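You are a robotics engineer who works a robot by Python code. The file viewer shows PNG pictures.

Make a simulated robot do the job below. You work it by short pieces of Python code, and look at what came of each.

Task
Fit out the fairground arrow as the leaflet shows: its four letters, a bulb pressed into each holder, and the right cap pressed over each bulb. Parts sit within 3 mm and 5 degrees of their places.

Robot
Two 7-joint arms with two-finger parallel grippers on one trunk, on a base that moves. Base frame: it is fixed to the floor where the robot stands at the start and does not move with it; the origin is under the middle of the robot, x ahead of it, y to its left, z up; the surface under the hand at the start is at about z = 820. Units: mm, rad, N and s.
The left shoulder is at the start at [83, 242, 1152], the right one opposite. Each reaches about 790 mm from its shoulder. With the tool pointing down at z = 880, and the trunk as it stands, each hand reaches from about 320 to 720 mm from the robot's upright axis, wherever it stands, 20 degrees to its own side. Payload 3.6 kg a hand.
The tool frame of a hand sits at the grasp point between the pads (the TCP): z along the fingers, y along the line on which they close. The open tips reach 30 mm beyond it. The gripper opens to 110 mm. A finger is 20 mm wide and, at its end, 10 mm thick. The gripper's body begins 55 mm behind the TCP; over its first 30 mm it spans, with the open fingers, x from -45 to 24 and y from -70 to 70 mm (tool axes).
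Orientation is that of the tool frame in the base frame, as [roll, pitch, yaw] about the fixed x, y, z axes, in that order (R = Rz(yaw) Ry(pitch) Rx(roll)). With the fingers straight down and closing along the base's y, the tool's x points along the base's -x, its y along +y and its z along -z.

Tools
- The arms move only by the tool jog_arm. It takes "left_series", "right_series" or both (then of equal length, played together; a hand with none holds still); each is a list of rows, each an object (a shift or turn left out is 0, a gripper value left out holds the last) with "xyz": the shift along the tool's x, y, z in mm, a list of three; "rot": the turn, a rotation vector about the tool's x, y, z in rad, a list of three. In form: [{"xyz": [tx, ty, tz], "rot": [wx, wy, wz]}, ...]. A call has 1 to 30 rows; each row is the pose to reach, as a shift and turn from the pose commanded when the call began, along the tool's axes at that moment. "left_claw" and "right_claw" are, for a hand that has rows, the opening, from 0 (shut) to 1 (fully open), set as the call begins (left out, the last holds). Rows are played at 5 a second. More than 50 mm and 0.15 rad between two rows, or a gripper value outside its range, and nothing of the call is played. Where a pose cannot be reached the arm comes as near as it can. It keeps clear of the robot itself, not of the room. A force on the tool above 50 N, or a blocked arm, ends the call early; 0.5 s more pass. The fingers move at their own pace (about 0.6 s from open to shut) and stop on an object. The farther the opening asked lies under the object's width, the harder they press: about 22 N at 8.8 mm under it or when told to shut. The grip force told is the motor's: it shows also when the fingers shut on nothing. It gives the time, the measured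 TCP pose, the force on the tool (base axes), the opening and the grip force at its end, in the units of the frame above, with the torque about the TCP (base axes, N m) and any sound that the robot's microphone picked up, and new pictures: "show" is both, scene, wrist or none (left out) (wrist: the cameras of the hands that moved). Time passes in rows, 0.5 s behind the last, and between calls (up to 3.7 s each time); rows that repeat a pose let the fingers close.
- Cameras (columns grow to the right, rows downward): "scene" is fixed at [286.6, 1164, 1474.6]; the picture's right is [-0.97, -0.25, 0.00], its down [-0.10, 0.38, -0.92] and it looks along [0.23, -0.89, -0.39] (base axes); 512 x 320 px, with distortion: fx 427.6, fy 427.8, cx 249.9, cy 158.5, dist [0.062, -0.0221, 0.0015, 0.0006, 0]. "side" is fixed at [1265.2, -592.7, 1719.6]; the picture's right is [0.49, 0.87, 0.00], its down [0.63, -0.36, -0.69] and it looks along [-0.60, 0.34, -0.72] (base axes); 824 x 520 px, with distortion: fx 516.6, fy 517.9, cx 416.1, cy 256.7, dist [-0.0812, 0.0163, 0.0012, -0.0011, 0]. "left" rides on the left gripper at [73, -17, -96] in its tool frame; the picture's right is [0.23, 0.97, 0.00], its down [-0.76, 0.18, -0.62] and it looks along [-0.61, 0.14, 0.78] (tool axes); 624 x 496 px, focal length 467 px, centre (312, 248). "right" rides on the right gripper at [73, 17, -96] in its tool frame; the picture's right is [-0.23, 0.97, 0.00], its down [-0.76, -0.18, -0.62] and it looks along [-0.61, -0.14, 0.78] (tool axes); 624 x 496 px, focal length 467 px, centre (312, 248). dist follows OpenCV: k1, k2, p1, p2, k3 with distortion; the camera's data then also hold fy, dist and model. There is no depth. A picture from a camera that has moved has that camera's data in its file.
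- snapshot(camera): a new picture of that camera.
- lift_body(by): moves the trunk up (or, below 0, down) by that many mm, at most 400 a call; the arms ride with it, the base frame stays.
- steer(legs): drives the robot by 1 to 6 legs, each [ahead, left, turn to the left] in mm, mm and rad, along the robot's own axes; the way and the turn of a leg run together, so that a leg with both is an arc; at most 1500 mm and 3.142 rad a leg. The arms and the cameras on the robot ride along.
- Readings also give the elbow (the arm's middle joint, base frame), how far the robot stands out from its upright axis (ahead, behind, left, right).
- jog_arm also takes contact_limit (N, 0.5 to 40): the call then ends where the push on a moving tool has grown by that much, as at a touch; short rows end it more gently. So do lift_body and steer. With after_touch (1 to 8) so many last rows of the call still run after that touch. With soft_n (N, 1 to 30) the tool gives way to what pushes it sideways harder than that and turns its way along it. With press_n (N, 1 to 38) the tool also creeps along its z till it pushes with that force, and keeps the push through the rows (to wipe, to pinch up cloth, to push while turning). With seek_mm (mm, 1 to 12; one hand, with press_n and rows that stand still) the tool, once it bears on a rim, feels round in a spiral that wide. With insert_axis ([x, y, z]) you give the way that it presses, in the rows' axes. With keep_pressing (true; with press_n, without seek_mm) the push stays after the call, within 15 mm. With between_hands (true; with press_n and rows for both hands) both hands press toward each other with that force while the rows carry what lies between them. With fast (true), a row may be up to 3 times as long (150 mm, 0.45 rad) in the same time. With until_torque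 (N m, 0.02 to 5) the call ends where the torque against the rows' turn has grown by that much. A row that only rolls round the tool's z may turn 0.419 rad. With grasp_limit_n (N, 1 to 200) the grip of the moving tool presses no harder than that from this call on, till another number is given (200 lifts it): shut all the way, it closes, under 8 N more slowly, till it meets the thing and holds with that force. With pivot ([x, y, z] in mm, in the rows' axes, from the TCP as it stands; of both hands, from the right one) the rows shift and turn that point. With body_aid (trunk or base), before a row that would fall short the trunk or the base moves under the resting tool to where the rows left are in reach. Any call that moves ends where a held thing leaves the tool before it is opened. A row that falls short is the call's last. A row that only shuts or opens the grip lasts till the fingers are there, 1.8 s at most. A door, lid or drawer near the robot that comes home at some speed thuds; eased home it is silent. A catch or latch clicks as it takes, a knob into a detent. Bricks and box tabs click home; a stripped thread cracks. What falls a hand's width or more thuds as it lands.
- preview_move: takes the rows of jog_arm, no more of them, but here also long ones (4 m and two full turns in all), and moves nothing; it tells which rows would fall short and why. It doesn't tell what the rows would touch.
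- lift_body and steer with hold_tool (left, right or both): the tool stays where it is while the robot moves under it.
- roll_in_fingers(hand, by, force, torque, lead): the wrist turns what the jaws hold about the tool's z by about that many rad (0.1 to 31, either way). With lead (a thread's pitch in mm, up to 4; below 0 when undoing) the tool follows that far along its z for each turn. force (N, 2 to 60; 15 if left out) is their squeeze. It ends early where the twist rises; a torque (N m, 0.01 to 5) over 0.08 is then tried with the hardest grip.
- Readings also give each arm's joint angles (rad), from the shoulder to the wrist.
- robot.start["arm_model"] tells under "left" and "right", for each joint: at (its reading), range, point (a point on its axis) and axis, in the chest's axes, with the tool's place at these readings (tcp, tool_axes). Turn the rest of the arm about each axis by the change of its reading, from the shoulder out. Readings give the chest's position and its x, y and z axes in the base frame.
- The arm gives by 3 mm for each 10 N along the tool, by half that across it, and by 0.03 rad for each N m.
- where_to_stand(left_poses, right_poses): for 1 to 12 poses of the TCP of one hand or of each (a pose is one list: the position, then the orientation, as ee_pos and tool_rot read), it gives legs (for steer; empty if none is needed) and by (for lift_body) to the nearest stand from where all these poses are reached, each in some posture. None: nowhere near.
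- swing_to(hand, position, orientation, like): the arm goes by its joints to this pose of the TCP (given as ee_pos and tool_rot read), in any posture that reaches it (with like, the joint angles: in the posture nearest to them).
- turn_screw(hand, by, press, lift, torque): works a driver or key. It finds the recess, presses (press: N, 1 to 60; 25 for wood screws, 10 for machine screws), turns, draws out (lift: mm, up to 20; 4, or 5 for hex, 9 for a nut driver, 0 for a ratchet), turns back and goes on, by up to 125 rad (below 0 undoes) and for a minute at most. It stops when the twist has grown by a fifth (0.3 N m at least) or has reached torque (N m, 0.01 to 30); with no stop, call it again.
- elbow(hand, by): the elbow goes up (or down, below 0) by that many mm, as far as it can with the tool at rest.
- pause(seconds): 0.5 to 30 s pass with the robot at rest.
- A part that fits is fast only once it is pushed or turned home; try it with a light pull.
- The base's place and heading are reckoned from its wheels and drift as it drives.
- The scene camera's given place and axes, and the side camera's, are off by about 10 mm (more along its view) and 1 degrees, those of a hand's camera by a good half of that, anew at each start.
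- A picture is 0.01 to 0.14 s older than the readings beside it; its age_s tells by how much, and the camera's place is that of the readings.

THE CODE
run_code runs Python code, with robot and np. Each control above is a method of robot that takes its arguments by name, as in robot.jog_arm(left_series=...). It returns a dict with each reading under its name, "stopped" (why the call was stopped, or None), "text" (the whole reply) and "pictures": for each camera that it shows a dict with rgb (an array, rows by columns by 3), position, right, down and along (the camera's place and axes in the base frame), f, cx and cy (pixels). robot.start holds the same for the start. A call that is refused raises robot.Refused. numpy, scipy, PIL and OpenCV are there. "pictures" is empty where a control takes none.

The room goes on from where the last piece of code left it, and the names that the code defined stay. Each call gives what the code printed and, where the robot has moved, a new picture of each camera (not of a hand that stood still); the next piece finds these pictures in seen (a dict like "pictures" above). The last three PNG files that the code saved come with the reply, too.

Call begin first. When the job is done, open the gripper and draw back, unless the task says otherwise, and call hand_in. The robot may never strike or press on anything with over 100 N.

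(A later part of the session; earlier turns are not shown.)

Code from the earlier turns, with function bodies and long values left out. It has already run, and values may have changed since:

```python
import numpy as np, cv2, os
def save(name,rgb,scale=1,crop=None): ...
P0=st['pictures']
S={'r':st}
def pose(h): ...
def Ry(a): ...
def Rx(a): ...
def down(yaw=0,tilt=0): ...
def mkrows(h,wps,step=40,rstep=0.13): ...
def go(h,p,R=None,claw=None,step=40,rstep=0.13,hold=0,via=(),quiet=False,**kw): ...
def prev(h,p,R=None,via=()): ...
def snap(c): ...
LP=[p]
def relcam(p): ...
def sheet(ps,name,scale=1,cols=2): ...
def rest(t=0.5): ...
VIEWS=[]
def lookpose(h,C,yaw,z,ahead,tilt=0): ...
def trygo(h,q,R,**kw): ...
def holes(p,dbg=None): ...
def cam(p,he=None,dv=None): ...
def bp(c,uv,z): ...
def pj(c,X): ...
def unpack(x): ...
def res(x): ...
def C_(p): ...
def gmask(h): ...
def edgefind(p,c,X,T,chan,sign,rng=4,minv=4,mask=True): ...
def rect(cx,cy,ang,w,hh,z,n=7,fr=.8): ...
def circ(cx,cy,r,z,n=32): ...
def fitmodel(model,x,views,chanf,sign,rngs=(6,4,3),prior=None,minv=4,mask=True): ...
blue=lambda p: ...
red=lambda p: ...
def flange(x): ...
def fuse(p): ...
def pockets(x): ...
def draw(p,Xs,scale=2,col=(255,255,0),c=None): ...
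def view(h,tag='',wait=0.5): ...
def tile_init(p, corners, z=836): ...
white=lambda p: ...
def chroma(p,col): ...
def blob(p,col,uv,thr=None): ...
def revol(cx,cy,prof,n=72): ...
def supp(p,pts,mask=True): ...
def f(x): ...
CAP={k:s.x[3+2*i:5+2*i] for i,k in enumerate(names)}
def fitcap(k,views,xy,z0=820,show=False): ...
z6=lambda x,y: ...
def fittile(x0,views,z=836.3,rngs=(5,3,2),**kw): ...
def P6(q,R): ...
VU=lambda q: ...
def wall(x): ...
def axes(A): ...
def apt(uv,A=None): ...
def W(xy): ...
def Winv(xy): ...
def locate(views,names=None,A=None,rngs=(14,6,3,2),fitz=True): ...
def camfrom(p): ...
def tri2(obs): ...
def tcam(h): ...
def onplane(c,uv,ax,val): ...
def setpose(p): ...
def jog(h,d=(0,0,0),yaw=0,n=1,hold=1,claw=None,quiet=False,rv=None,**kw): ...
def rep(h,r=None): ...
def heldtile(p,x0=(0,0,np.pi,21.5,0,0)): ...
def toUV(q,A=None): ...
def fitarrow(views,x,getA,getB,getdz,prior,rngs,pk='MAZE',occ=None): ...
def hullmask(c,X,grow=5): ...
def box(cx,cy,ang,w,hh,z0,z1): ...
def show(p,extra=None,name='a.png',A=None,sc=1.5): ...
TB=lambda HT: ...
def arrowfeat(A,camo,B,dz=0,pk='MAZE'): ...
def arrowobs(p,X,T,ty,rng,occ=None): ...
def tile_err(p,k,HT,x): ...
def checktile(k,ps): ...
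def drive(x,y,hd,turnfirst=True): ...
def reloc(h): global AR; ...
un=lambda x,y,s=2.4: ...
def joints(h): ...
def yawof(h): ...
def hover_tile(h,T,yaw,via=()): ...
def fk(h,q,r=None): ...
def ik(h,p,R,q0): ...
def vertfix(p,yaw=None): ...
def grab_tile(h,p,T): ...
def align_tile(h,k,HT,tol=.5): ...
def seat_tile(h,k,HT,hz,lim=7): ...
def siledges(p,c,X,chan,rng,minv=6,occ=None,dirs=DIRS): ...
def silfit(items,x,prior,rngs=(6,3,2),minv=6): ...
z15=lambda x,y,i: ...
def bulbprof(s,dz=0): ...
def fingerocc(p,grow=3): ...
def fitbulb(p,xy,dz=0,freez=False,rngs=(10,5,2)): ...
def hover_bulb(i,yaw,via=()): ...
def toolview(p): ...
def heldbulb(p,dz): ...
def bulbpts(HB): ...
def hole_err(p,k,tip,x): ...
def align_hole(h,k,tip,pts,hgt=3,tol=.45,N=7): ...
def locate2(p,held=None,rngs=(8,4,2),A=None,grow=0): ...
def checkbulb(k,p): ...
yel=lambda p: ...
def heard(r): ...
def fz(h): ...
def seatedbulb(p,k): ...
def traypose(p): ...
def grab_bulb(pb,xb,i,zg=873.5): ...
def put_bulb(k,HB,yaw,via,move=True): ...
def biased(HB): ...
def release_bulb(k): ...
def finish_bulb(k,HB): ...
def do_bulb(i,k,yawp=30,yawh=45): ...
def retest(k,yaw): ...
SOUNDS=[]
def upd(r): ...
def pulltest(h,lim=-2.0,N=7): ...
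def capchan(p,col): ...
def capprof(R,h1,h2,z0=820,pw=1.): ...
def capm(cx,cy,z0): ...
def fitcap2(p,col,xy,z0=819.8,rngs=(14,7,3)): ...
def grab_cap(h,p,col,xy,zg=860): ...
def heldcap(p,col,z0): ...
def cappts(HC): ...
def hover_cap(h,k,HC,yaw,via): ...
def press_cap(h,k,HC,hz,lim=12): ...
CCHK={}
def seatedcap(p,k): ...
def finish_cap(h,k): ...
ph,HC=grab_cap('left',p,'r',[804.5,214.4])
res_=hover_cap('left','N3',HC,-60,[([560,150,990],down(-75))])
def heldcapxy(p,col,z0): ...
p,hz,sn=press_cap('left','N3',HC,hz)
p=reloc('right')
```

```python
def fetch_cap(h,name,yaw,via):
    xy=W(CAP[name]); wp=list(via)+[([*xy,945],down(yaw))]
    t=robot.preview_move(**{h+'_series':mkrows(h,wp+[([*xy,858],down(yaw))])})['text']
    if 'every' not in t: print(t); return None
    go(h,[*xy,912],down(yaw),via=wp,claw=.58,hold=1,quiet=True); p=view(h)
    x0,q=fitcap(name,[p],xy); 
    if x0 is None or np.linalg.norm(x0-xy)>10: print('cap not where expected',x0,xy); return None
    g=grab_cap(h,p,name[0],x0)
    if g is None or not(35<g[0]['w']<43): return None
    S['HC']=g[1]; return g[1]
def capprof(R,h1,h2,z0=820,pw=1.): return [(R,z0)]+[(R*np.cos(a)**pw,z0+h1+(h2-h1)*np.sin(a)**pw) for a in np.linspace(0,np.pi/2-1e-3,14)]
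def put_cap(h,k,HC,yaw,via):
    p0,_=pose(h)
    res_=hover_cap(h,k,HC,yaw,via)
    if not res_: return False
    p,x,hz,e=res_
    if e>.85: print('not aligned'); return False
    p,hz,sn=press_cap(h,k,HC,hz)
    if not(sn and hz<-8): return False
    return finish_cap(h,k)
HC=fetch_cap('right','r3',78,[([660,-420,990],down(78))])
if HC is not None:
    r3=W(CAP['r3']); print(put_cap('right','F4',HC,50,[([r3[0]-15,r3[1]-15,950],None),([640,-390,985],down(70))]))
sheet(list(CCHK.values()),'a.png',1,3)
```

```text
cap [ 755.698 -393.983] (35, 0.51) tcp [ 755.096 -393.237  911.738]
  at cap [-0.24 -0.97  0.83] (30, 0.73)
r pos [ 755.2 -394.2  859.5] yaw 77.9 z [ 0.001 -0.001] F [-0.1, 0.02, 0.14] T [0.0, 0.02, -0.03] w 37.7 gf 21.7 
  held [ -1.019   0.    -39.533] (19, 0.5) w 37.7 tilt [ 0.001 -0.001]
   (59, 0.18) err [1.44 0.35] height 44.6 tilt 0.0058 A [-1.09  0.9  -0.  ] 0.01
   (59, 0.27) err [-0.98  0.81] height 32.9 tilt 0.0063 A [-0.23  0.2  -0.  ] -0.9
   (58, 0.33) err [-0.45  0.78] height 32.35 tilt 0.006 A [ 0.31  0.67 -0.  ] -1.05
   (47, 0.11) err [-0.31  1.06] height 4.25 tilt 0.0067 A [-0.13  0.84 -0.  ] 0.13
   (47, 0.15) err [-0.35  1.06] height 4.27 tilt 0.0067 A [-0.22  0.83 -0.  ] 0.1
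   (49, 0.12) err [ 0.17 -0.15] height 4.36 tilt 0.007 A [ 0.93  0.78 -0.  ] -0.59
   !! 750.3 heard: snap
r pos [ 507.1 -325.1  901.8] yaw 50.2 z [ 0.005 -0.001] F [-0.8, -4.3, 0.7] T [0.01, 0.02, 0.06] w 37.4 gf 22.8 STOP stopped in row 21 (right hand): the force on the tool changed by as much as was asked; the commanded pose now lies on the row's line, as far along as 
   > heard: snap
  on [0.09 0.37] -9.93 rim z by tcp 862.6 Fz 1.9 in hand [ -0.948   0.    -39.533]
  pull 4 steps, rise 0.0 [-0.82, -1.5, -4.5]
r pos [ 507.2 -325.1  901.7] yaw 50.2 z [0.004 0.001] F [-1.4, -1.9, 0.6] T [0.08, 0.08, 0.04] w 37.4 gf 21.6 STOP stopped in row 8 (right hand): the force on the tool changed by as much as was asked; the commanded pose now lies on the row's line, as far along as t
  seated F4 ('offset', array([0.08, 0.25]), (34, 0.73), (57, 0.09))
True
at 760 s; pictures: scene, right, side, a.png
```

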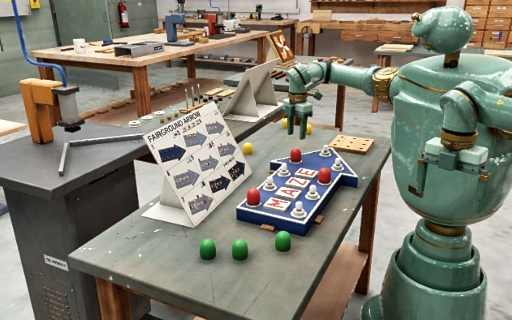

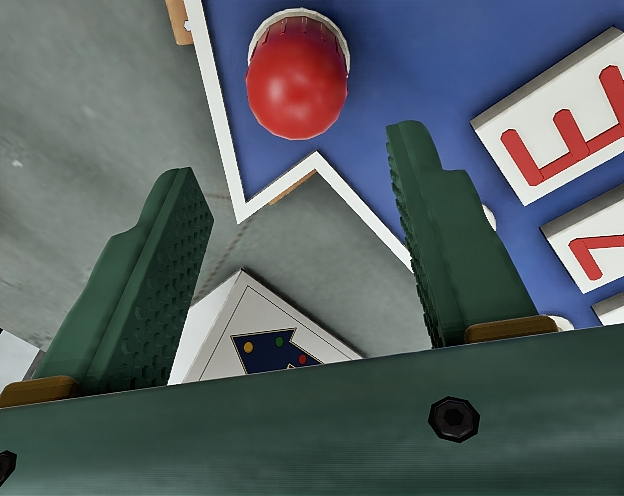

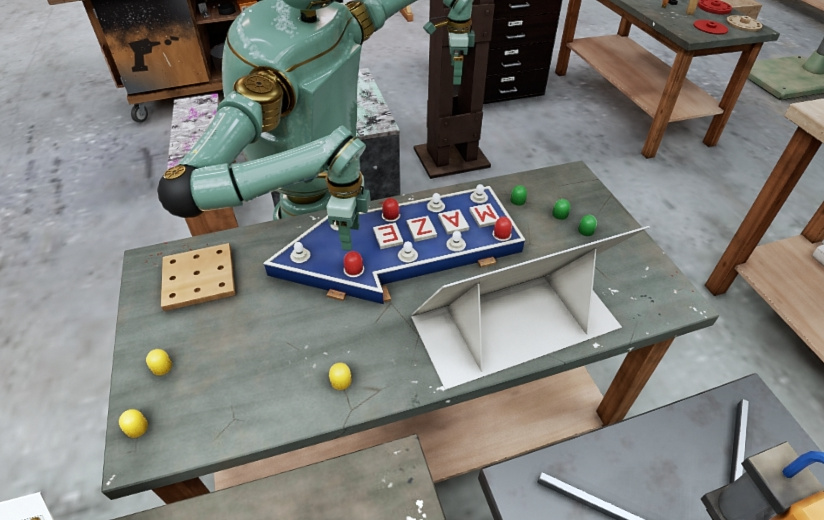

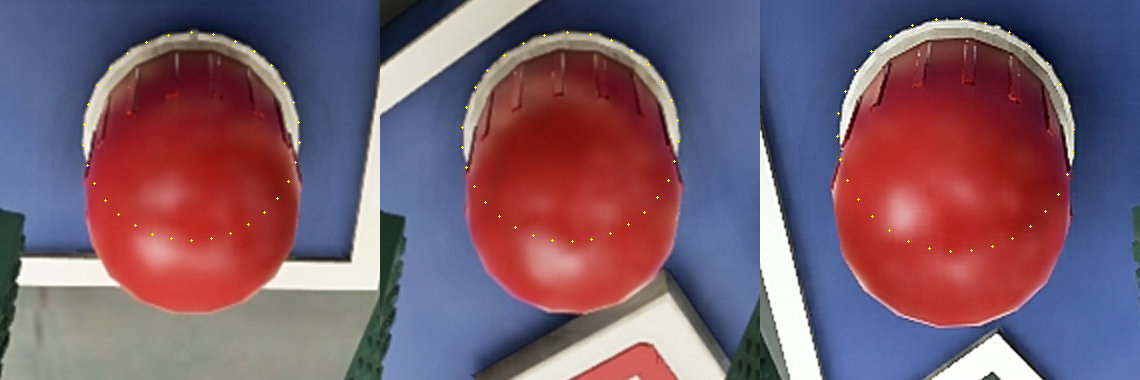

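```python
HC=fetch_cap('right','y1',50,[([650,-440,990],down(50))]); ok=False
if HC is not None:
    q_=W(CAP['y1']); ok=put_cap('right','F2',HC,55,[([q_[0]-10,q_[1],955],None),([600,-380,990],down(55)),([550,-200,990],down(55))]); print(ok)
if ok:
    HC=fetch_cap('right','y2',30,[([520,-300,995],down(45)),([520,-640,990],down(30))])
    if HC is not None:
        q_=W(CAP['y2']); ok=put_cap('right','N2',HC,60,[([q_[0],q_[1],985],None),([480,-400,990],down(45))]); print(ok)
sheet(list(CCHK.values()),'a.png',.8,5)
```

```text
cap [ 729.233 -465.667] (35, 0.84) tcp [ 729.755 -467.093  912.728]
  at cap [ 0.11 -1.31 -0.31] (34, 1.0)
  at cap [ 0.02 -1.29 -0.42] (35, 0.83)
  at cap [-0.27  0.39 -0.07] (35, 0.73)
r pos [ 728.4 -466.5  861.4] yaw 50.2 z [-0.001  0.002] F [-0.25, 0.1, 0.99] T [0.03, -0.06, -0.01] w 37.4 gf 22.3 
  held [  0.156   0.    -40.935] (24, 0.95) w 37.4 tilt [-0.001  0.001]
   (44, 0.17) err [-2.27 -1.82] height 40.42 tilt 0.0052 A [ 0.49  0.62 -0.  ] -0.14
   (38, 0.15) err [0.48 1.96] height 33.28 tilt 0.0062 A [0.02 1.34 0.  ] 0.16
   (41, 0.12) err [1.28 0.87] height 33.54 tilt 0.0059 A [0.37 0.42 0.  ] -0.02
   (44, 0.12) err [-0.11  0.21] height 33.78 tilt 0.0056 A [0.12 1.29 0.  ] -0.32
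   (29, 0.14) err [1.38 1.31] height 3.28 tilt 0.0062 A [ 0.89  0.93 -0.  ] 0.1
   (32, 0.18) err [0.02 0.23] height 2.86 tilt 0.0062 A [0.11 0.39 0.  ] -0.76
   !! 788.8 heard: snap
r pos [556.6 -81.4 903.7] yaw 54.7 z [ 0.    -0.004] F [-3.4, -3.3, 1.0] T [-0.03, 0.05, -0.02] w 37.4 gf 22.2 STOP stopped in row 23 (right hand): the force on the tool changed by as much as was asked; the commanded pose now lies on the row's line, as far along as 
   > heard: snap
  on [0.47 0.81] -9.48 rim z by tcp 863.1 Fz 1.64 in hand [  0.555   0.    -40.935]
  pull 7 steps, rise 0.0 [-4.2, -1.9, -2.87]
r pos [556.7 -81.3 903.7] yaw 54.7 z [-0.001 -0.006] F [-3.9, -2.8, 1.1] T [-0.06, 0.04, -0.06] w 37.4 gf 22.2 STOP stopped in row 10 (right hand): the force on the tool changed by as much as was asked; the commanded pose now lies on the row's line, as far along as 
  seated F2 ('offset', array([-0.23,  0.34]), (32, 0.96), (31, 0.05))
True
  cap [ 516.743 -772.447] (31, 0.66) tcp [ 521.981 -773.482  911.244]
  at cap [-0.77  0.73 -0.32] (34, 0.54)
r pos [ 518.  -772.4  860. ] yaw 30.2 z [ 0.    -0.003] F [0.01, -0.07, 0.2] T [0.0, 0.0, 0.03] w 39.9 gf 22.3 
  held [ -0.468   0.    -40.36 ] (24, 0.86) w 39.9 tilt [ 0.001 -0.003]
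   (65, 0.23) err [-1.51  2.3 ] height 40.04 tilt 0.0026 A [ 0.4   1.17 -0.  ] -0.33
   (63, 0.32) err [ 0.24 -1.26] height 34.14 tilt 0.0022 A [ 0.87  1.55 -0.  ] -0.88
   (64, 0.31) err [0.12 0.17] height 34.02 tilt 0.0021 A [-0.68  1.31 -0.  ] 0.11
   (44, 0.31) err [-0.13  0.12] height 2.87 tilt 0.0023 A [ 0.81  0.26 -0.  ] -0.33
   !! 829.6 heard: snap
r pos [413.2 -49.  904. ] yaw 60.0 z [ 0.003 -0.   ] F [-1.4, -2.1, 2.5] T [-0.06, -0.09, 0.02] w 39.9 gf 22.1 STOP stopped in row 22 (right hand): the force on the tool changed by as much as was asked; the commanded pose now lies on the row's line, as far along as 
   > heard: snap
  on [0.22 0.91] -9.59 rim z by tcp 863.7 Fz 1.31 in hand [ -0.132   0.    -40.36 ]
  pull 5 steps, rise 0.0 [-1.49, -3.59, -3.99]
r pos [413.2 -48.9 904. ] yaw 60.0 z [ 0.003 -0.   ] F [-0.6, -5.9, 1.3] T [-0.12, -0.06, -0.02] w 39.9 gf 21.8 STOP stopped in row 10 (right hand): the force on the tool changed by as much as was asked; the commanded pose now lies on the row's line, as far along as 
  seated N2 ('offset', array([ 0.86, -0.09]), (28, 1.23), (46, 0.11))
True
at 841 s; pictures: scene, right, side, a.png
```

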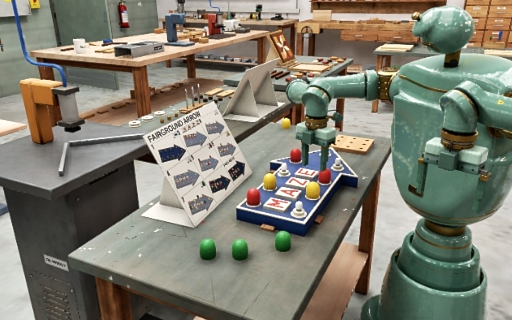

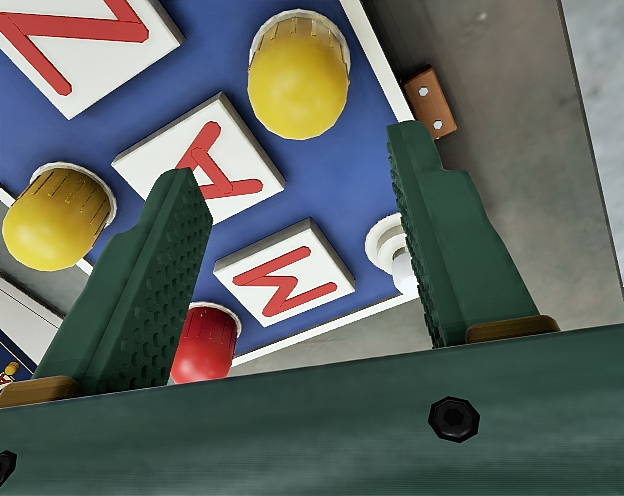

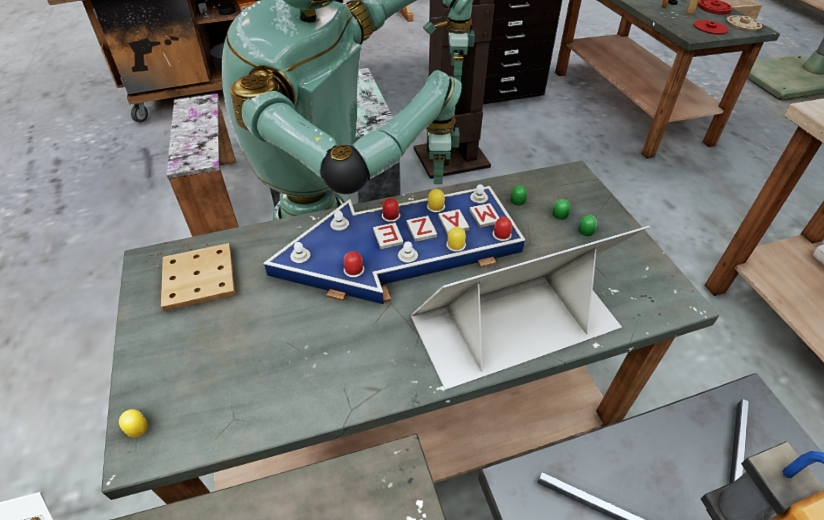

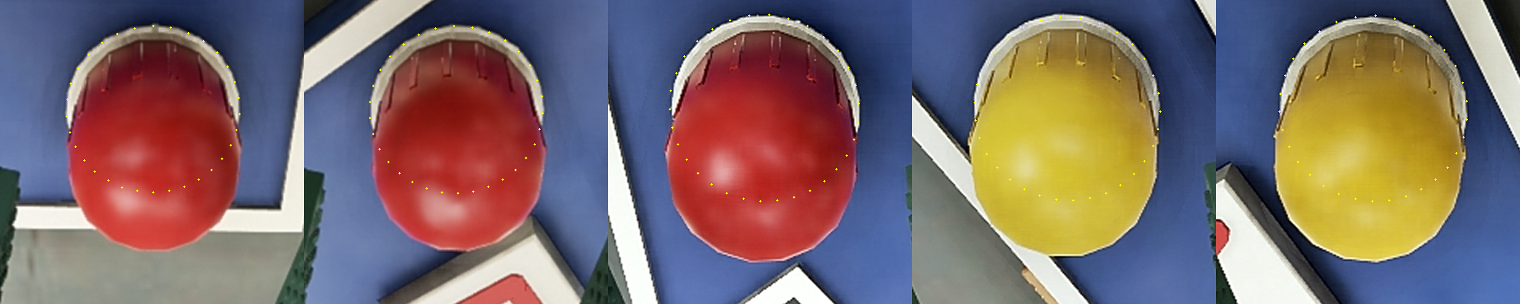

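```python
go('right',[480,-260,1030],down(40),claw=1,via=[([430,-80,1020],None)],quiet=True)
drive(-42,-400,40)
go('right',[450,-400,1020],down(50),quiet=True)
p=reloc('right'); _=show(p); joints('right')
```

```text
base [-46.4, -405.4, 0.681] None
l pos [  63.3   64.2 1051.2] yaw 60.1 z [-0.005  0.004] F [0.0, 0.9, -0.2] T [-0.02, 0.02, -0.02] w 110.0 gf 0.1 
r pos [ 452.3 -408.1 1033.2] yaw 40.2 z [-0.003 -0.002] F [-0.5, 0.5, -0.2] T [0.02, 0.02, 0.02] w 109.4 gf 0.0 
reloc [512.164  52.227  -0.226  -0.947] (93, 0.17) [511.698  51.823  -0.225  -0.609] (118, 0.2) shift [ 0.218  0.645 -0.002]
right q [1.756, 1.255, -1.342, 2.238, 2.478, -2.185, 1.569] elbow [450.0, -684.2, 1154.0] chest [4.4, -363.1, 1148.7]
at 847 s; pictures: scene, right, left, side, a.png
```

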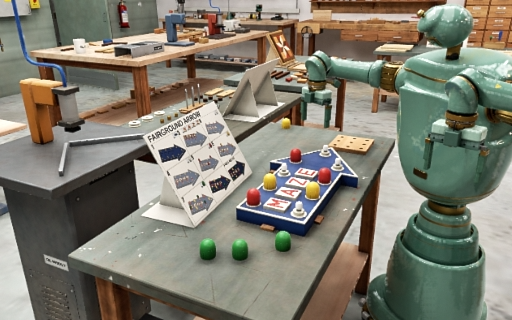

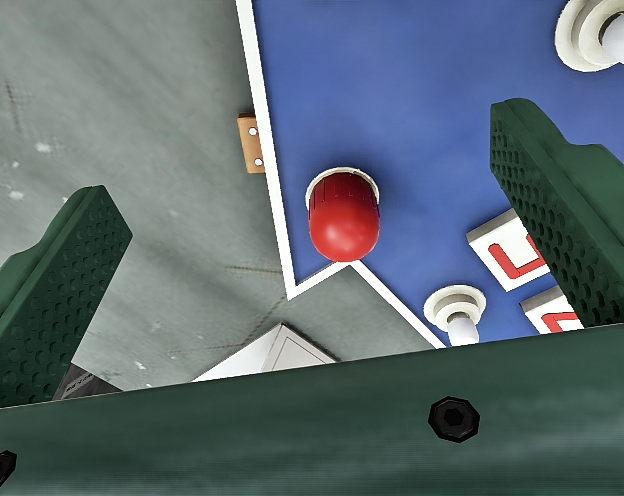

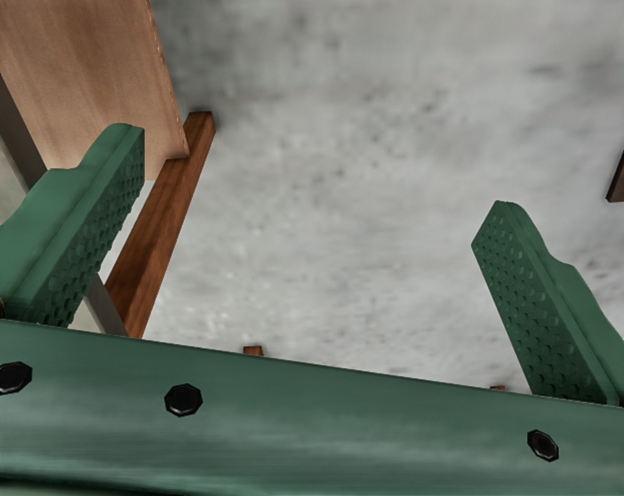

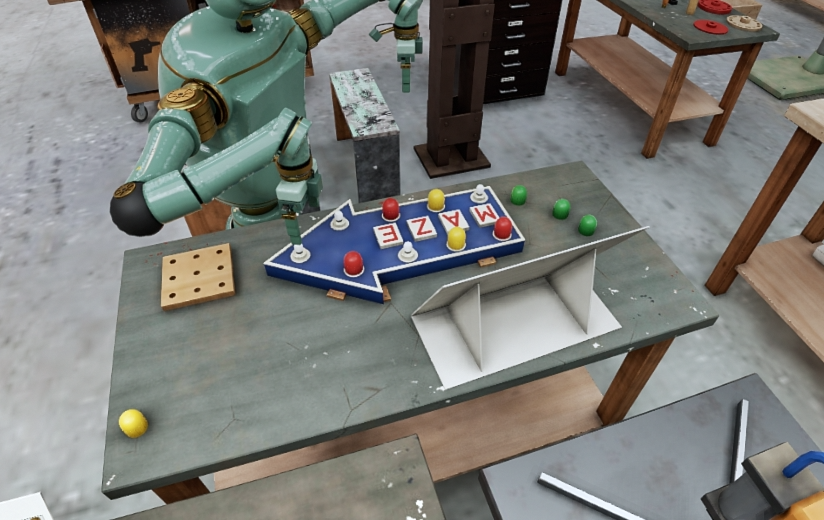

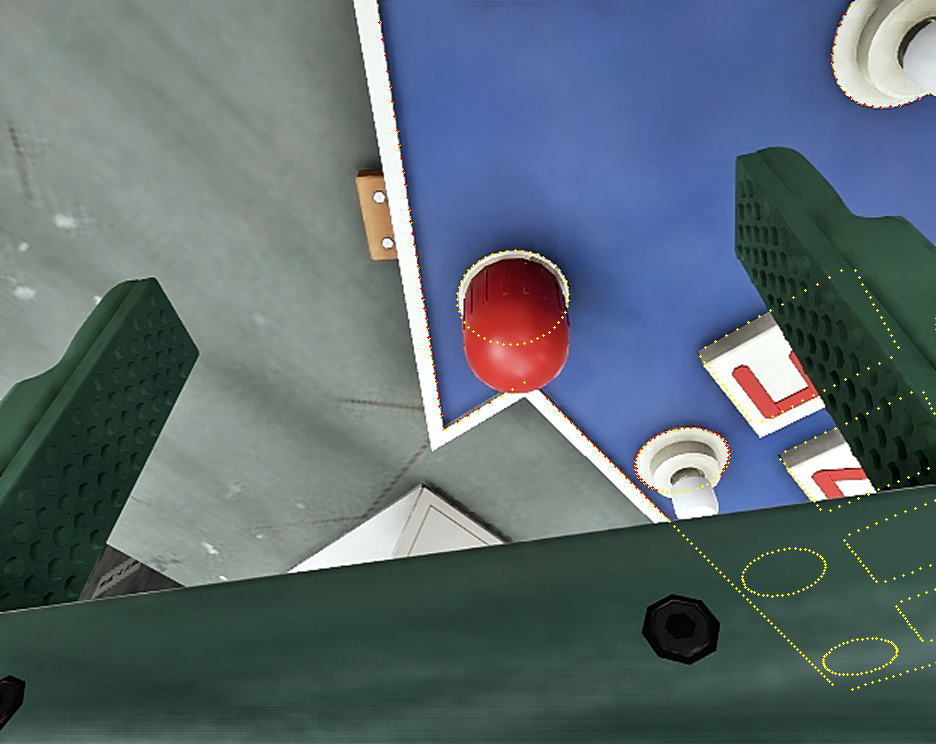

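```python
HC=fetch_cap('right','y3',30,[([550,-680,990],down(35))])
if HC is not None:
    q_=W(CAP['y3']); ok=put_cap('right','T',HC,75,[([q_[0]-20,q_[1]+20,975],None),([480,-560,990],down(55))]); print(ok)
sheet(list(CCHK.values()),'a.png',.7,6)
```

```text
cap [ 629.73  -843.425] (33, 0.84) tcp [ 630.043 -841.931  910.467]
  at cap [ 1.02  0.57 -2.16] (36, 0.83)
r pos [ 628.3 -846.5  862.4] yaw 29.9 z [-0.001  0.001] F [0.0, -0.07, 0.16] T [-0.03, 0.0, -0.04] w 40.4 gf 21.8 
  held [  1.092   0.    -42.482] (24, 0.6) w 40.4 tilt [-0.002  0.002]
   (111, 0.25) err [ 1.62 -2.73] height 39.77 tilt 0.0038 A [ 0.2  -0.57  0.  ] 0.41
   (101, 0.17) err [-0.08 -0.1 ] height 32.57 tilt 0.003 A [-0.13  0.06  0.  ] 0.63
   (84, 0.2) err [0.07 0.33] height 3.05 tilt 0.004 A [ 0.67 -0.46 -0.  ] -0.53
   !! 870.4 heard: snap
r pos [ 405.9 -418.   904.7] yaw 74.9 z [-0.003 -0.001] F [-0.9, 2.4, 1.1] T [0.06, 0.0, -0.02] w 40.4 gf 21.8 STOP stopped in row 22 (right hand): the force on the tool changed by as much as was asked; the commanded pose now lies on the row's line, as far along as 
   > heard: snap
  on [-0.15 -0.04] -10.58 rim z by tcp 862.2 Fz 0.54 in hand [  1.443   0.    -42.482]
  pull 3 steps, rise 0.0 [0.08, 6.36, -5.06]
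r pos [ 405.9 -418.1  904.6] yaw 74.9 z [-0.001  0.002] F [-1.5, 2.9, 2.0] T [0.06, -0.01, 0.02] w 40.4 gf 22.1 STOP stopped in row 8 (right hand): the force on the tool changed by as much as was asked; the commanded pose now lies on the row's line, as far along as t
  seated T ('offset', array([0.25, 0.28]), (34, 0.79), (76, 0.09))
True
at 879 s; pictures: scene, right, side, a.png
```

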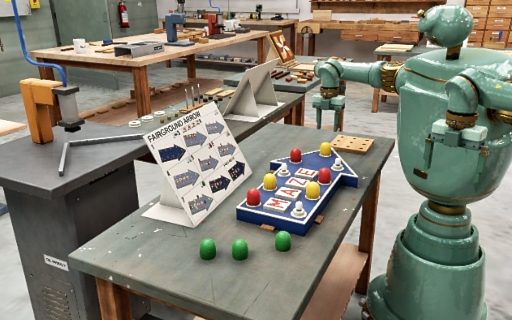

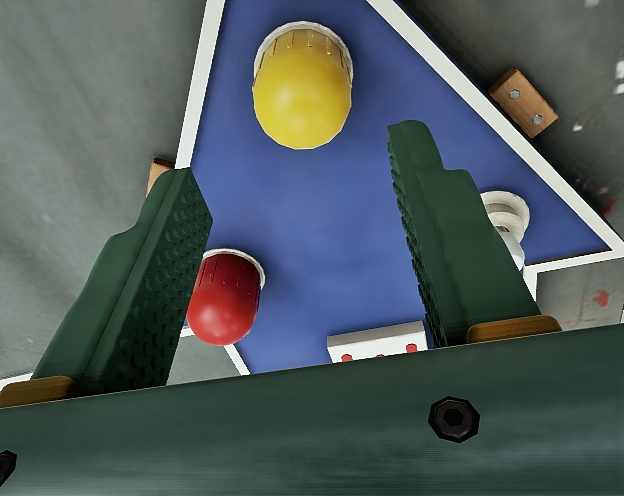

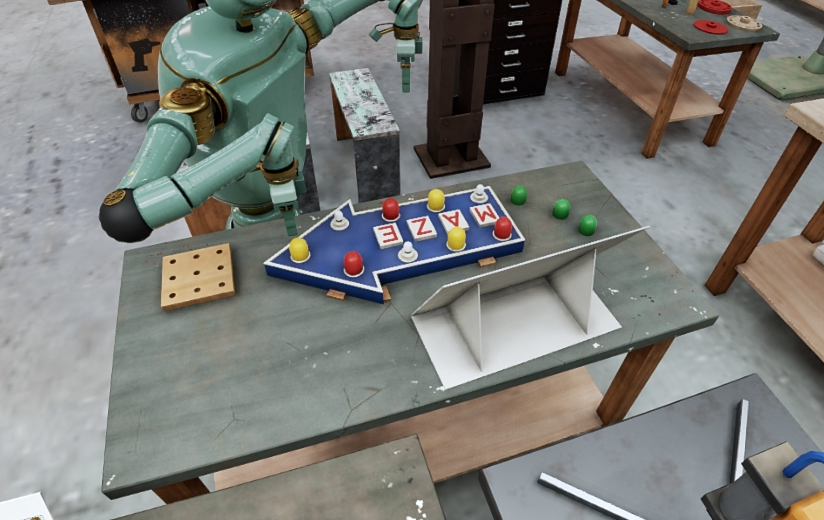

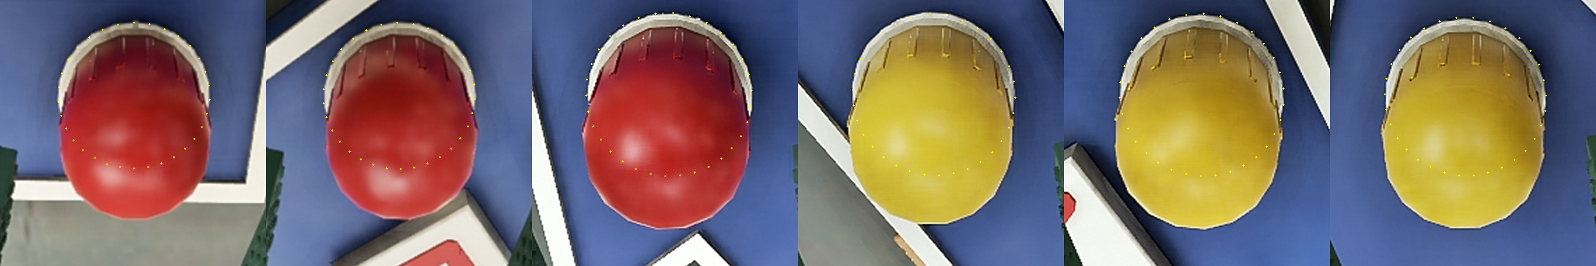

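```python
go('right',[470,-500,1050],down(45),claw=1,via=[([420,-430,1030],None)],quiet=True)
drive(20,-10,-22)
go('left',[480,60,1030],down(-30),quiet=True)
p=reloc('left'); _=show(p); joints('left'); print(SOUNDS)
```

```text
base [26.7, -22.1, -0.413] None
l pos [ 492.9   98.  1051.3] yaw -2.7 z [0.003 0.005] F [-0.3, -0.7, -0.2] T [0.0, 0.01, 0.02] w 110.0 gf 0.1 
r pos [ 174.6 -521.9 1052.2] yaw -17.5 z [-0.     0.003] F [0.0, -0.2, 0.4] T [0.02, -0.01, -0.02] w 109.9 gf 0.1 
reloc [513.914  53.383  -0.227  -0.035] (84, 0.09) [513.907  53.349  -0.227  -0.007] (70, 0.11) shift [ 2.21   1.526 -0.003]
left q [2.046, 1.11, -1.63, 2.26, 2.475, -2.018, 1.721] elbow [454.7, 348.0, 1195.0] chest [84.3, -45.0, 1149.8]
[(624.6, 'heard: snap'), (670.4, 'heard: snap'), (709.0, 'heard: snap'), (750.3, 'heard: snap'), (788.8, 'heard: snap'), (829.6, 'heard: snap'), (870.4, 'heard: snap')]
at 889 s; pictures: scene, right, left, side, a.png
```

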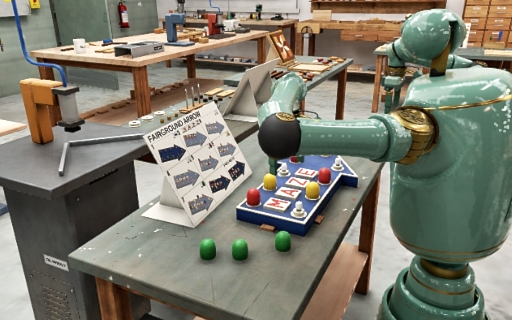

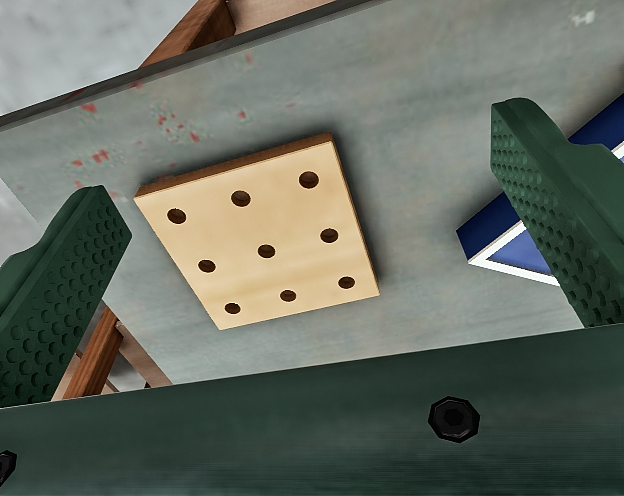

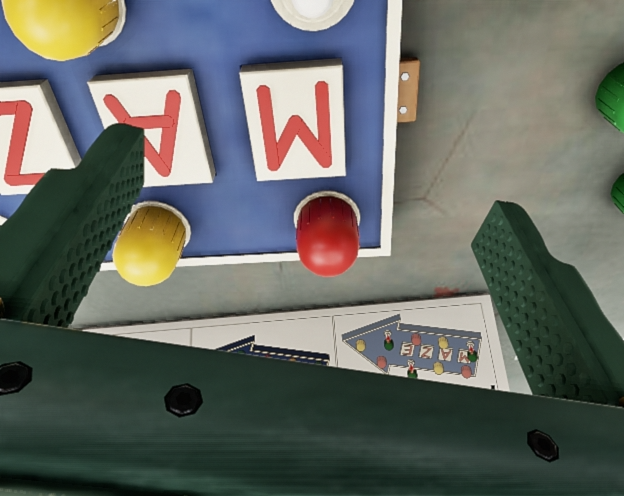

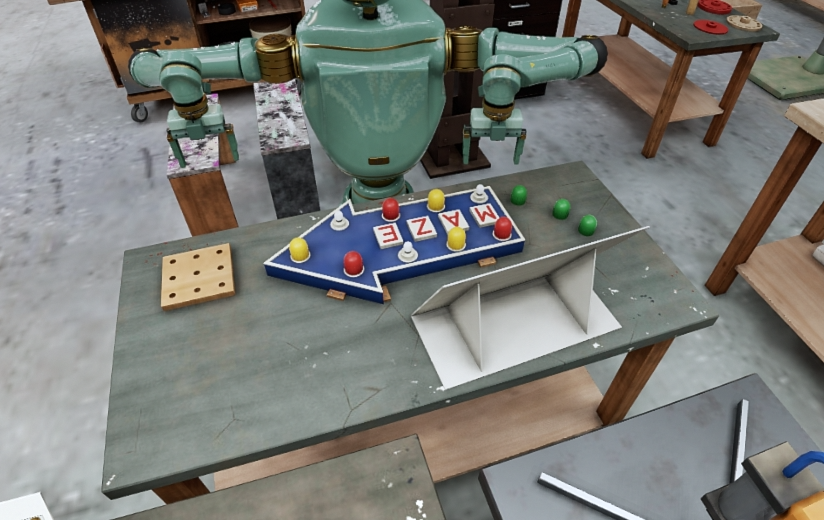

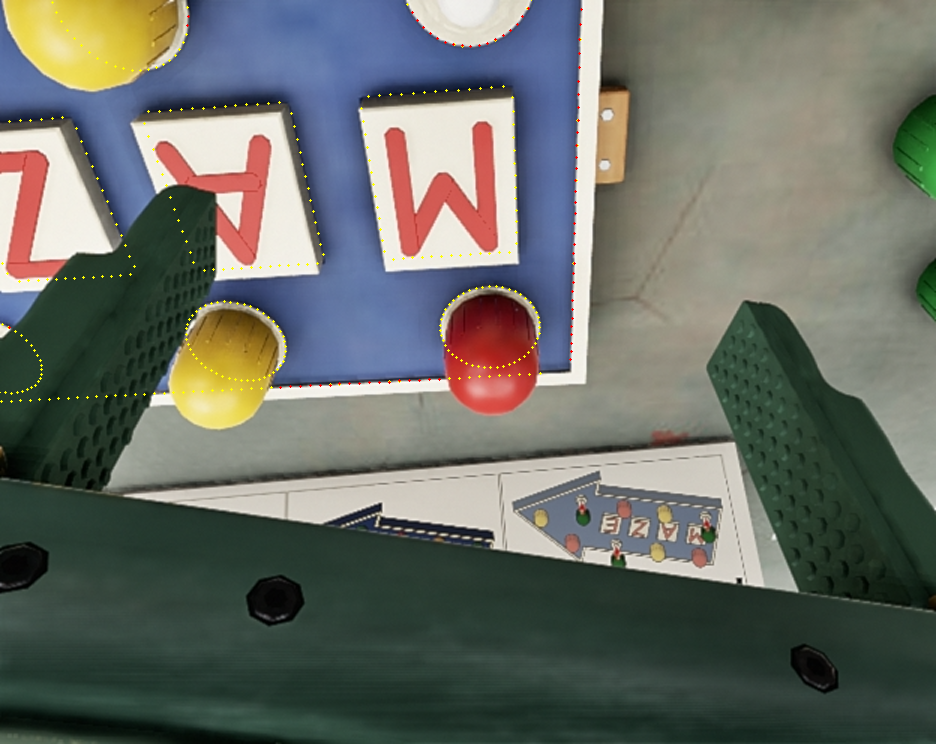

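```python
HC=fetch_cap('left','g3',0,[([600,220,1000],down(-10))])
if HC is not None:
    q_=W(CAP['g3']); ok=put_cap('left','F3',HC,-40,[([q_[0],q_[1],985],None),([560,50,995],down(-25))]); print(ok); joints('left')
sheet(list(CCHK.values()),'a.png',.7,5)
```

```text
cap [654.084 264.733] (36, 0.39) tcp [654.593 263.71  912.698]
  at cap [0.02 0.86 0.89] (31, 0.48)
l pos [653.4 264.6 859.8] yaw -0.4 z [-0.005 -0.006] F [0.09, -0.01, 0.1] T [0.0, -0.01, 0.04] w 40.2 gf 21.1 
  held [  0.845   0.    -39.653] (26, 0.51) w 40.2 tilt [-0.004 -0.005]
   (79, 0.16) err [-0.11  1.44] height 40.63 tilt 0.0076 A [-0.31 -0.84  0.  ] 0.37
   (71, 0.17) err [-1.06 -1.54] height 33.02 tilt 0.0045 A [ 0.65 -0.92  0.  ] 0.82
   (72, 0.16) err [-0.78 -0.03] height 33.45 tilt 0.005 A [ 0.11 -0.81  0.  ] 0.44
   (54, 0.14) err [-1.02 -0.69] height 3.22 tilt 0.0051 A [ 0.05 -0.15 -0.  ] -0.99
   (46, 0.21) err [-0.54 -0.13] height 3.36 tilt 0.0041 A [-0.26 -0.44 -0.  ] 0.26
   (45, 0.19) err [-0.57 -0.14] height 3.32 tilt 0.0041 A [-0.32 -0.45 -0.  ] 0.3
   (45, 0.19) err [0.08 0.41] height 2.83 tilt 0.005 A [ 0.14 -0.49  0.  ] 0.57
   !! 917.0 heard: snap
l pos [ 531.4 -198.2  901.4] yaw -39.7 z [-0.003 -0.001] F [-0.3, 1.6, 1.8] T [0.06, 0.02, 0.01] w 40.2 gf 22.2 STOP stopped in row 24 (left hand): the force on the tool changed by as much as was asked; the commanded pose now lies on the row's line, as far along as t
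   > heard: snap
  on [-0.4   0.17] -11.21 rim z by tcp 861.5 Fz 1.5 in hand [  0.929   0.    -39.653]
  pull 5 steps, rise 0.0 [1.85, -2.59, -3.55]
l pos [ 531.4 -198.2  901.4] yaw -39.7 z [-0.002 -0.002] F [-0.3, -2.7, 1.0] T [0.1, -0.06, -0.02] w 40.2 gf 22.5 STOP stopped in row 10 (left hand): the force on the tool changed by as much as was asked; the commanded pose now lies on the row's line, as far along as t
  seated F3 ('offset', array([0.08, 0.07]), (36, 0.31), (53, 0.11))
True
left q [1.871, 0.258, -1.634, 1.415, 2.292, -1.885, 1.478] elbow [502.6, 91.4, 1180.1] chest [86.3, -45.4, 1148.8]
at 928 s; pictures: scene, left, side, a.png
```

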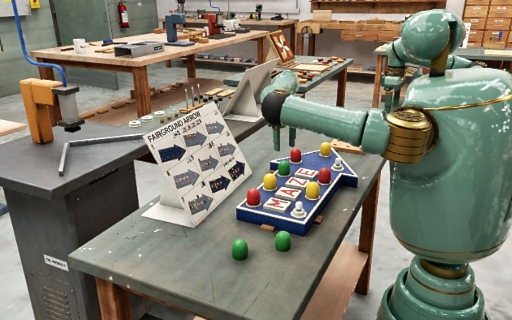

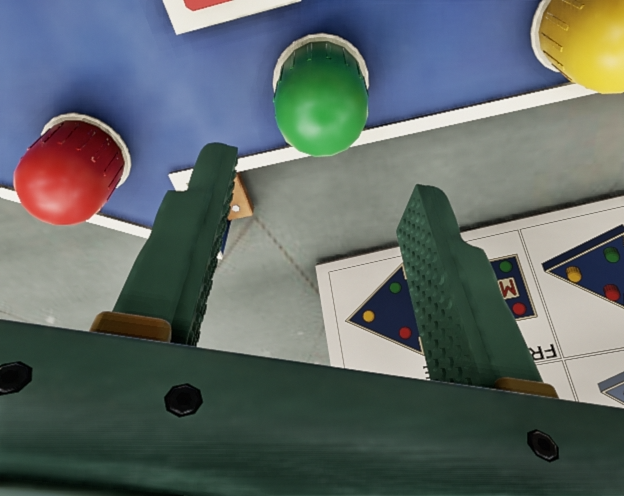

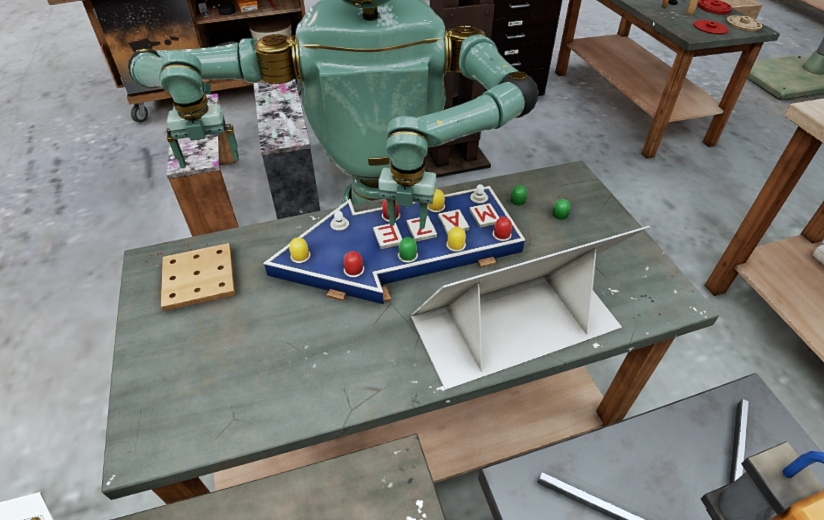

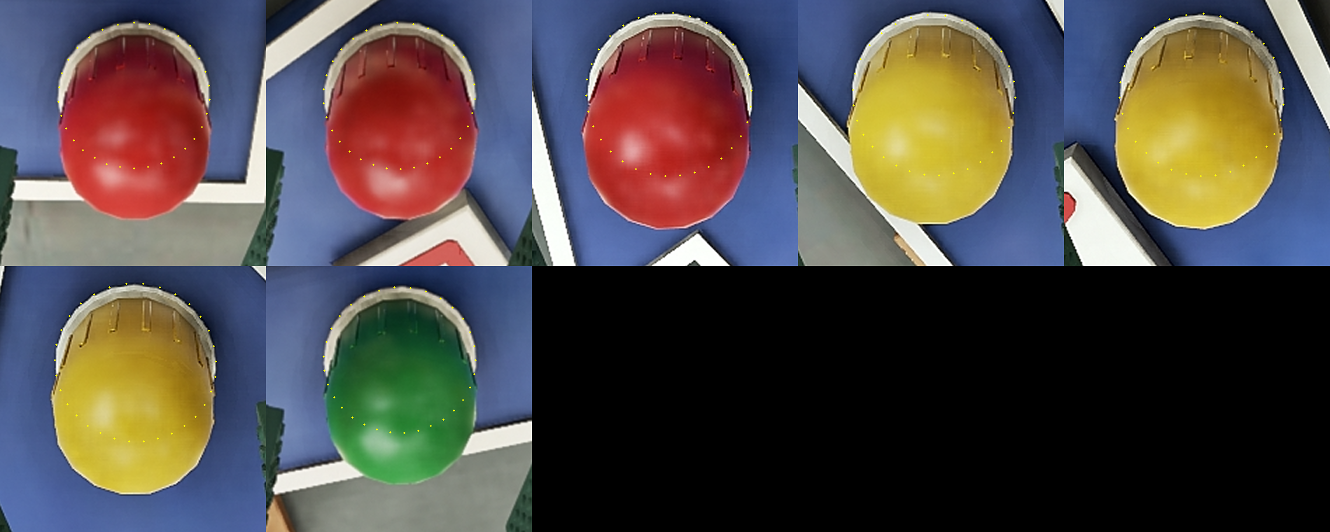

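```python
ok=False
HC=fetch_cap('left','g2',-15,[([560,100,995],down(-25))])
if HC is not None:
    q_=W(CAP['g2']); ok=put_cap('left','N4',HC,-65,[([q_[0],q_[1],985],None),([480,-50,995],down(-45))]); print(ok); joints('left')
if ok:
    HC=fetch_cap('left','g1',-40,[([460,-50,995],down(-50))])
    if HC is not None:
        q_=W(CAP['g1']); ok=put_cap('left','N1',HC,-40,[([q_[0],q_[1],985],None)]); print(ok); joints('left')
sheet(list(CCHK.values()),'a.png',.7,5)
```

```text
cap [571.191 249.016] (36, 0.31) tcp [571.622 250.145 911.814]
  at cap [ 0.12 -0.21  0.27] (34, 0.79)
l pos [570.3 248.6 859.3] yaw -15.4 z [-0.004  0.004] F [-0.01, -0.06, 0.11] T [-0.01, 0.01, 0.02] w 39.6 gf 22.3 
  held [  0.149   0.    -39.714] (22, 0.66) w 39.6 tilt [-0.004  0.005]
   (73, 0.3) err [-2.6   0.05] height 39.92 tilt 0.0068 A [-0.12 -1.05 -0.  ] 0.81
   (63, 0.21) err [ 0.46 -0.02] height 32.94 tilt 0.003 A [ 0.7  -0.76 -0.  ] 0.04
   (46, 0.21) err [1.81 0.1 ] height 3.08 tilt 0.0017 A [-0.25 -0.28 -0.  ] 0.65
   (47, 0.17) err [0.51 0.26] height 2.53 tilt 0.0019 A [-0.74 -0.8  -0.  ] 0.78
   (47, 0.19) err [0.54 0.28] height 2.44 tilt 0.0019 A [-0.71 -0.79 -0.  ] 0.88
   (48, 0.22) err [0.09 0.06] height 3.49 tilt 0.0024 A [-0.59 -0.32 -0.  ] 0.73
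   !! 955.7 heard: snap
l pos [ 353.5 -289.7  901.2] yaw -64.6 z [ 0.001 -0.003] F [-0.6, 0.9, 1.1] T [-0.02, -0.06, 0.04] w 39.6 gf 22.1 STOP stopped in row 23 (left hand): the force on the tool changed by as much as was asked; the commanded pose now lies on the row's line, as far along as t
   > heard: snap
  on [-0.52  0.09] -11.16 rim z by tcp 861.6 Fz 1.04 in hand [  0.317   0.    -39.714]
  pull 5 steps, rise 0.0 [-0.97, -2.25, -4.25]
  seated N4 ('offset', array([0.25, 0.32]), (35, 0.42), (33, 0.06))
True
left q [1.862, -0.124, -1.592, 1.478, 2.278, -1.874, 1.484] elbow [448.7, -15.6, 1180.4] chest [83.5, -44.7, 1150.7]
  cap [468.625 185.557] (35, 0.48) tcp [469.233 187.479 913.344]
  at cap [-0.43  0.36  1.19] (28, 0.51)
l pos [468.6 185.3 858.2] yaw -40.2 z [ 0.006 -0.003] F [-0.21, 0.19, 0.16] T [0.02, -0.04, -0.04] w 40.0 gf 21.6 
  held [ -0.315   0.    -38.703] (20, 0.45) w 40.0 tilt [ 0.003 -0.001]
   (83, 0.14) err [0.21 0.91] height 44.01 tilt 0.0025 A [ 0.57 -0.83 -0.  ] 0.21
   (78, 0.13) err [-0.25 -1.31] height 32.6 tilt 0.0027 A [ 0.49 -0.62 -0.  ] -0.47
   (75, 0.11) err [-0.15 -0.62] height 32.53 tilt 0.0031 A [ 0.36 -0.8  -0.  ] -0.08
   (62, 0.12) err [-0.17 -0.43] height 3.08 tilt 0.003 A [-0.52 -1.54 -0.  ] -0.01
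   !! 990.1 heard: snap
l pos [443.5  68.  901.2] yaw -40.2 z [ 0.002 -0.002] F [-1.5, 0.5, 1.6] T [0.03, -0.02, -0.02] w 39.5 gf 22.1 STOP stopped in row 21 (left hand): the force on the tool changed by as much as was asked; the commanded pose now lies on the row's line, as far along as t
   > heard: snap
  on [-0.12 -0.24] -9.94 rim z by tcp 862.7 Fz 1.04 in hand [ -0.216   0.    -38.703]
  pull 1 steps, rise 0.0 [-3.93, -0.47, -2.01]
l pos [443.5  67.9 901.2] yaw -40.2 z [ 0.    -0.001] F [-1.5, 0.1, 1.6] T [0.13, -0.08, -0.05] w 39.5 gf 21.9 STOP stopped in row 8 (left hand): the force on the tool changed by as much as was asked; the commanded pose now lies on the row's line, as far along as th
  seated N1 ('offset', array([ 0.05, -0.08]), (35, 0.5), (52, 0.06))
True
left q [1.843, 1.166, -1.555, 2.431, 2.314, -1.963, 1.623] elbow [443.9, 360.2, 1163.4] chest [83.2, -44.7, 1153.8]
at 997 s; pictures: scene, left, side, a.png
```

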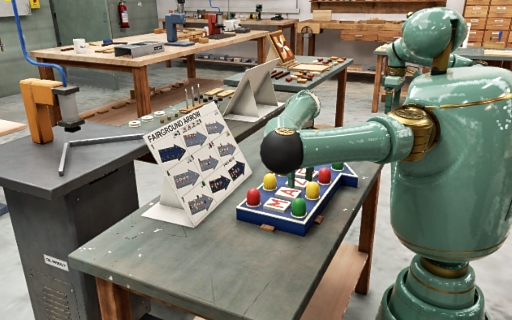

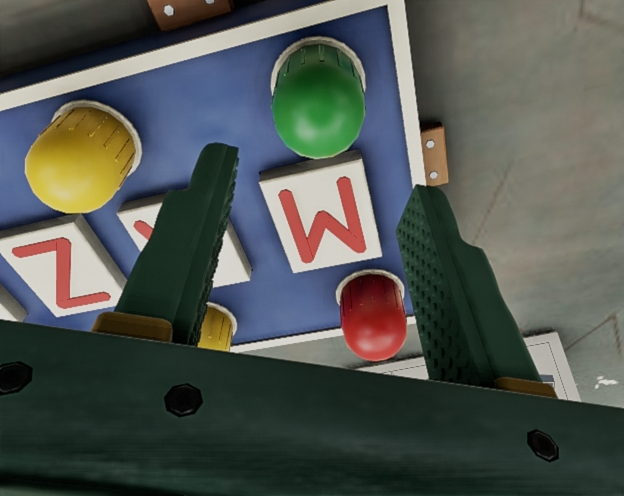

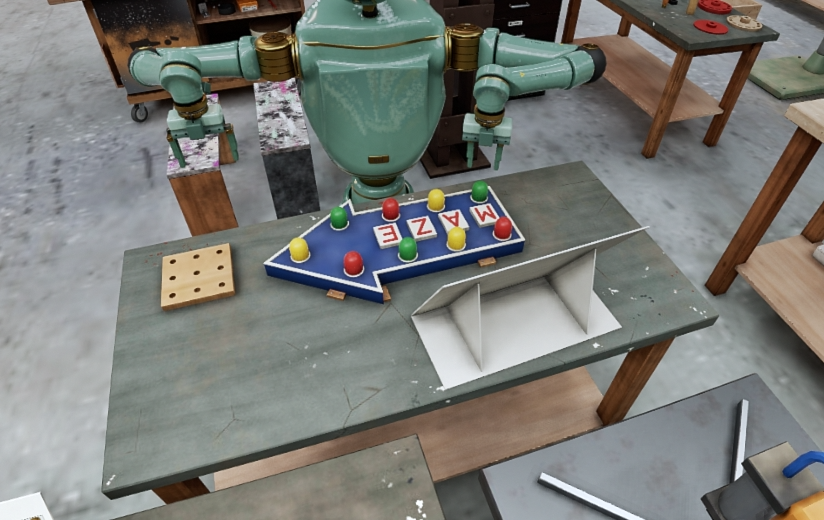

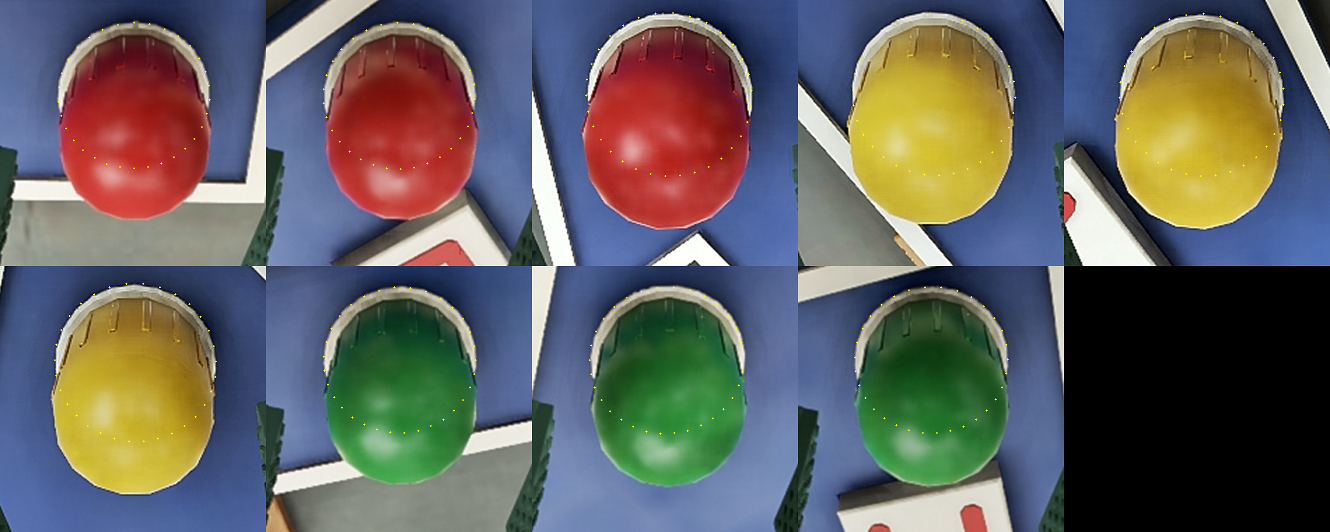

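```python
go('left',[430,0,1060],down(-25),claw=1,quiet=True); p1=view('left')
for k in 'MA': checktile(k,[p1])
go('left',[400,-130,1060],down(-25),quiet=True); p2=view('left')
for k in 'ZE': checktile(k,[p2])
go('left',[330,-90,1170],down(-30),quiet=True); p3=view('left')
go('left',[380,260,1100],down(-10),via=[([400,80,1130],down(-20))])
rest(2); print(SOUNDS); rep('right')
sd_=snap('side')
save('a.png',np.hstack([cv2.resize(p3['rgb'][::-1,::-1][150:496].copy(),None,fx=1.6,fy=1.6),cv2.resize(LP[1]['rgb'][::-1,::-1][280:440,280:500].copy(),(761,554))]))
d=np.abs(sd_['rgb'].astype(int)-P0['side']['rgb']).max(2).astype(np.uint8)
save('b.png',np.vstack([sd_['rgb'][150:480,90:730],np.dstack([np.clip(d*2.,0,255).astype(np.uint8)]*3)[150:480,90:730]]),1.7)
```

```text
M offset uv [-0.41  0.55] turn -0.00 top over board 10.36 (71, 0.11) (44, 0.1)
A offset uv [ 0.23 -0.04] turn 0.28 top over board 10.22 (71, 0.11) (44, 0.11)
Z offset uv [-1.1 -0.2] turn -0.22 top over board 10.33 (51, 0.11) (44, 0.15)
E offset uv [-0.32  0.18] turn -0.10 top over board 10.54 (51, 0.11) (44, 0.12)
l pos [ 354.8  -50.6 1152.9] yaw -26.7 z [ 0.002 -0.013] F [-0.5, -0.1, -0.1] T [-0.05, 0.02, -0.02] w 110.4 gf 0.0 
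   > left hand out of reach, approached as far as the arm can: row 2 (row 2: joint 5 at its end (1 is at the shoulder); short by 28.0 mm and 0.017 rad)
[(624.6, 'heard: snap'), (670.4, 'heard: snap'), (709.0, 'heard: snap'), (750.3, 'heard: snap'), (788.8, 'heard: snap'), (829.6, 'heard: snap'), (870.4, 'heard: snap'), (917.0, 'heard: snap'), (955.7, 'heard: snap'), (990.1, 'heard: snap')]
r pos [ 173.6 -523.1 1052.2] yaw -17.5 z [-0.     0.003] F [0.04, -0.25, 0.15] T [-0.02, 0.01, 0.04] w 109.9 gf 0.0
at 1005 s; pictures: scene, left, side, a.png, b.png
```

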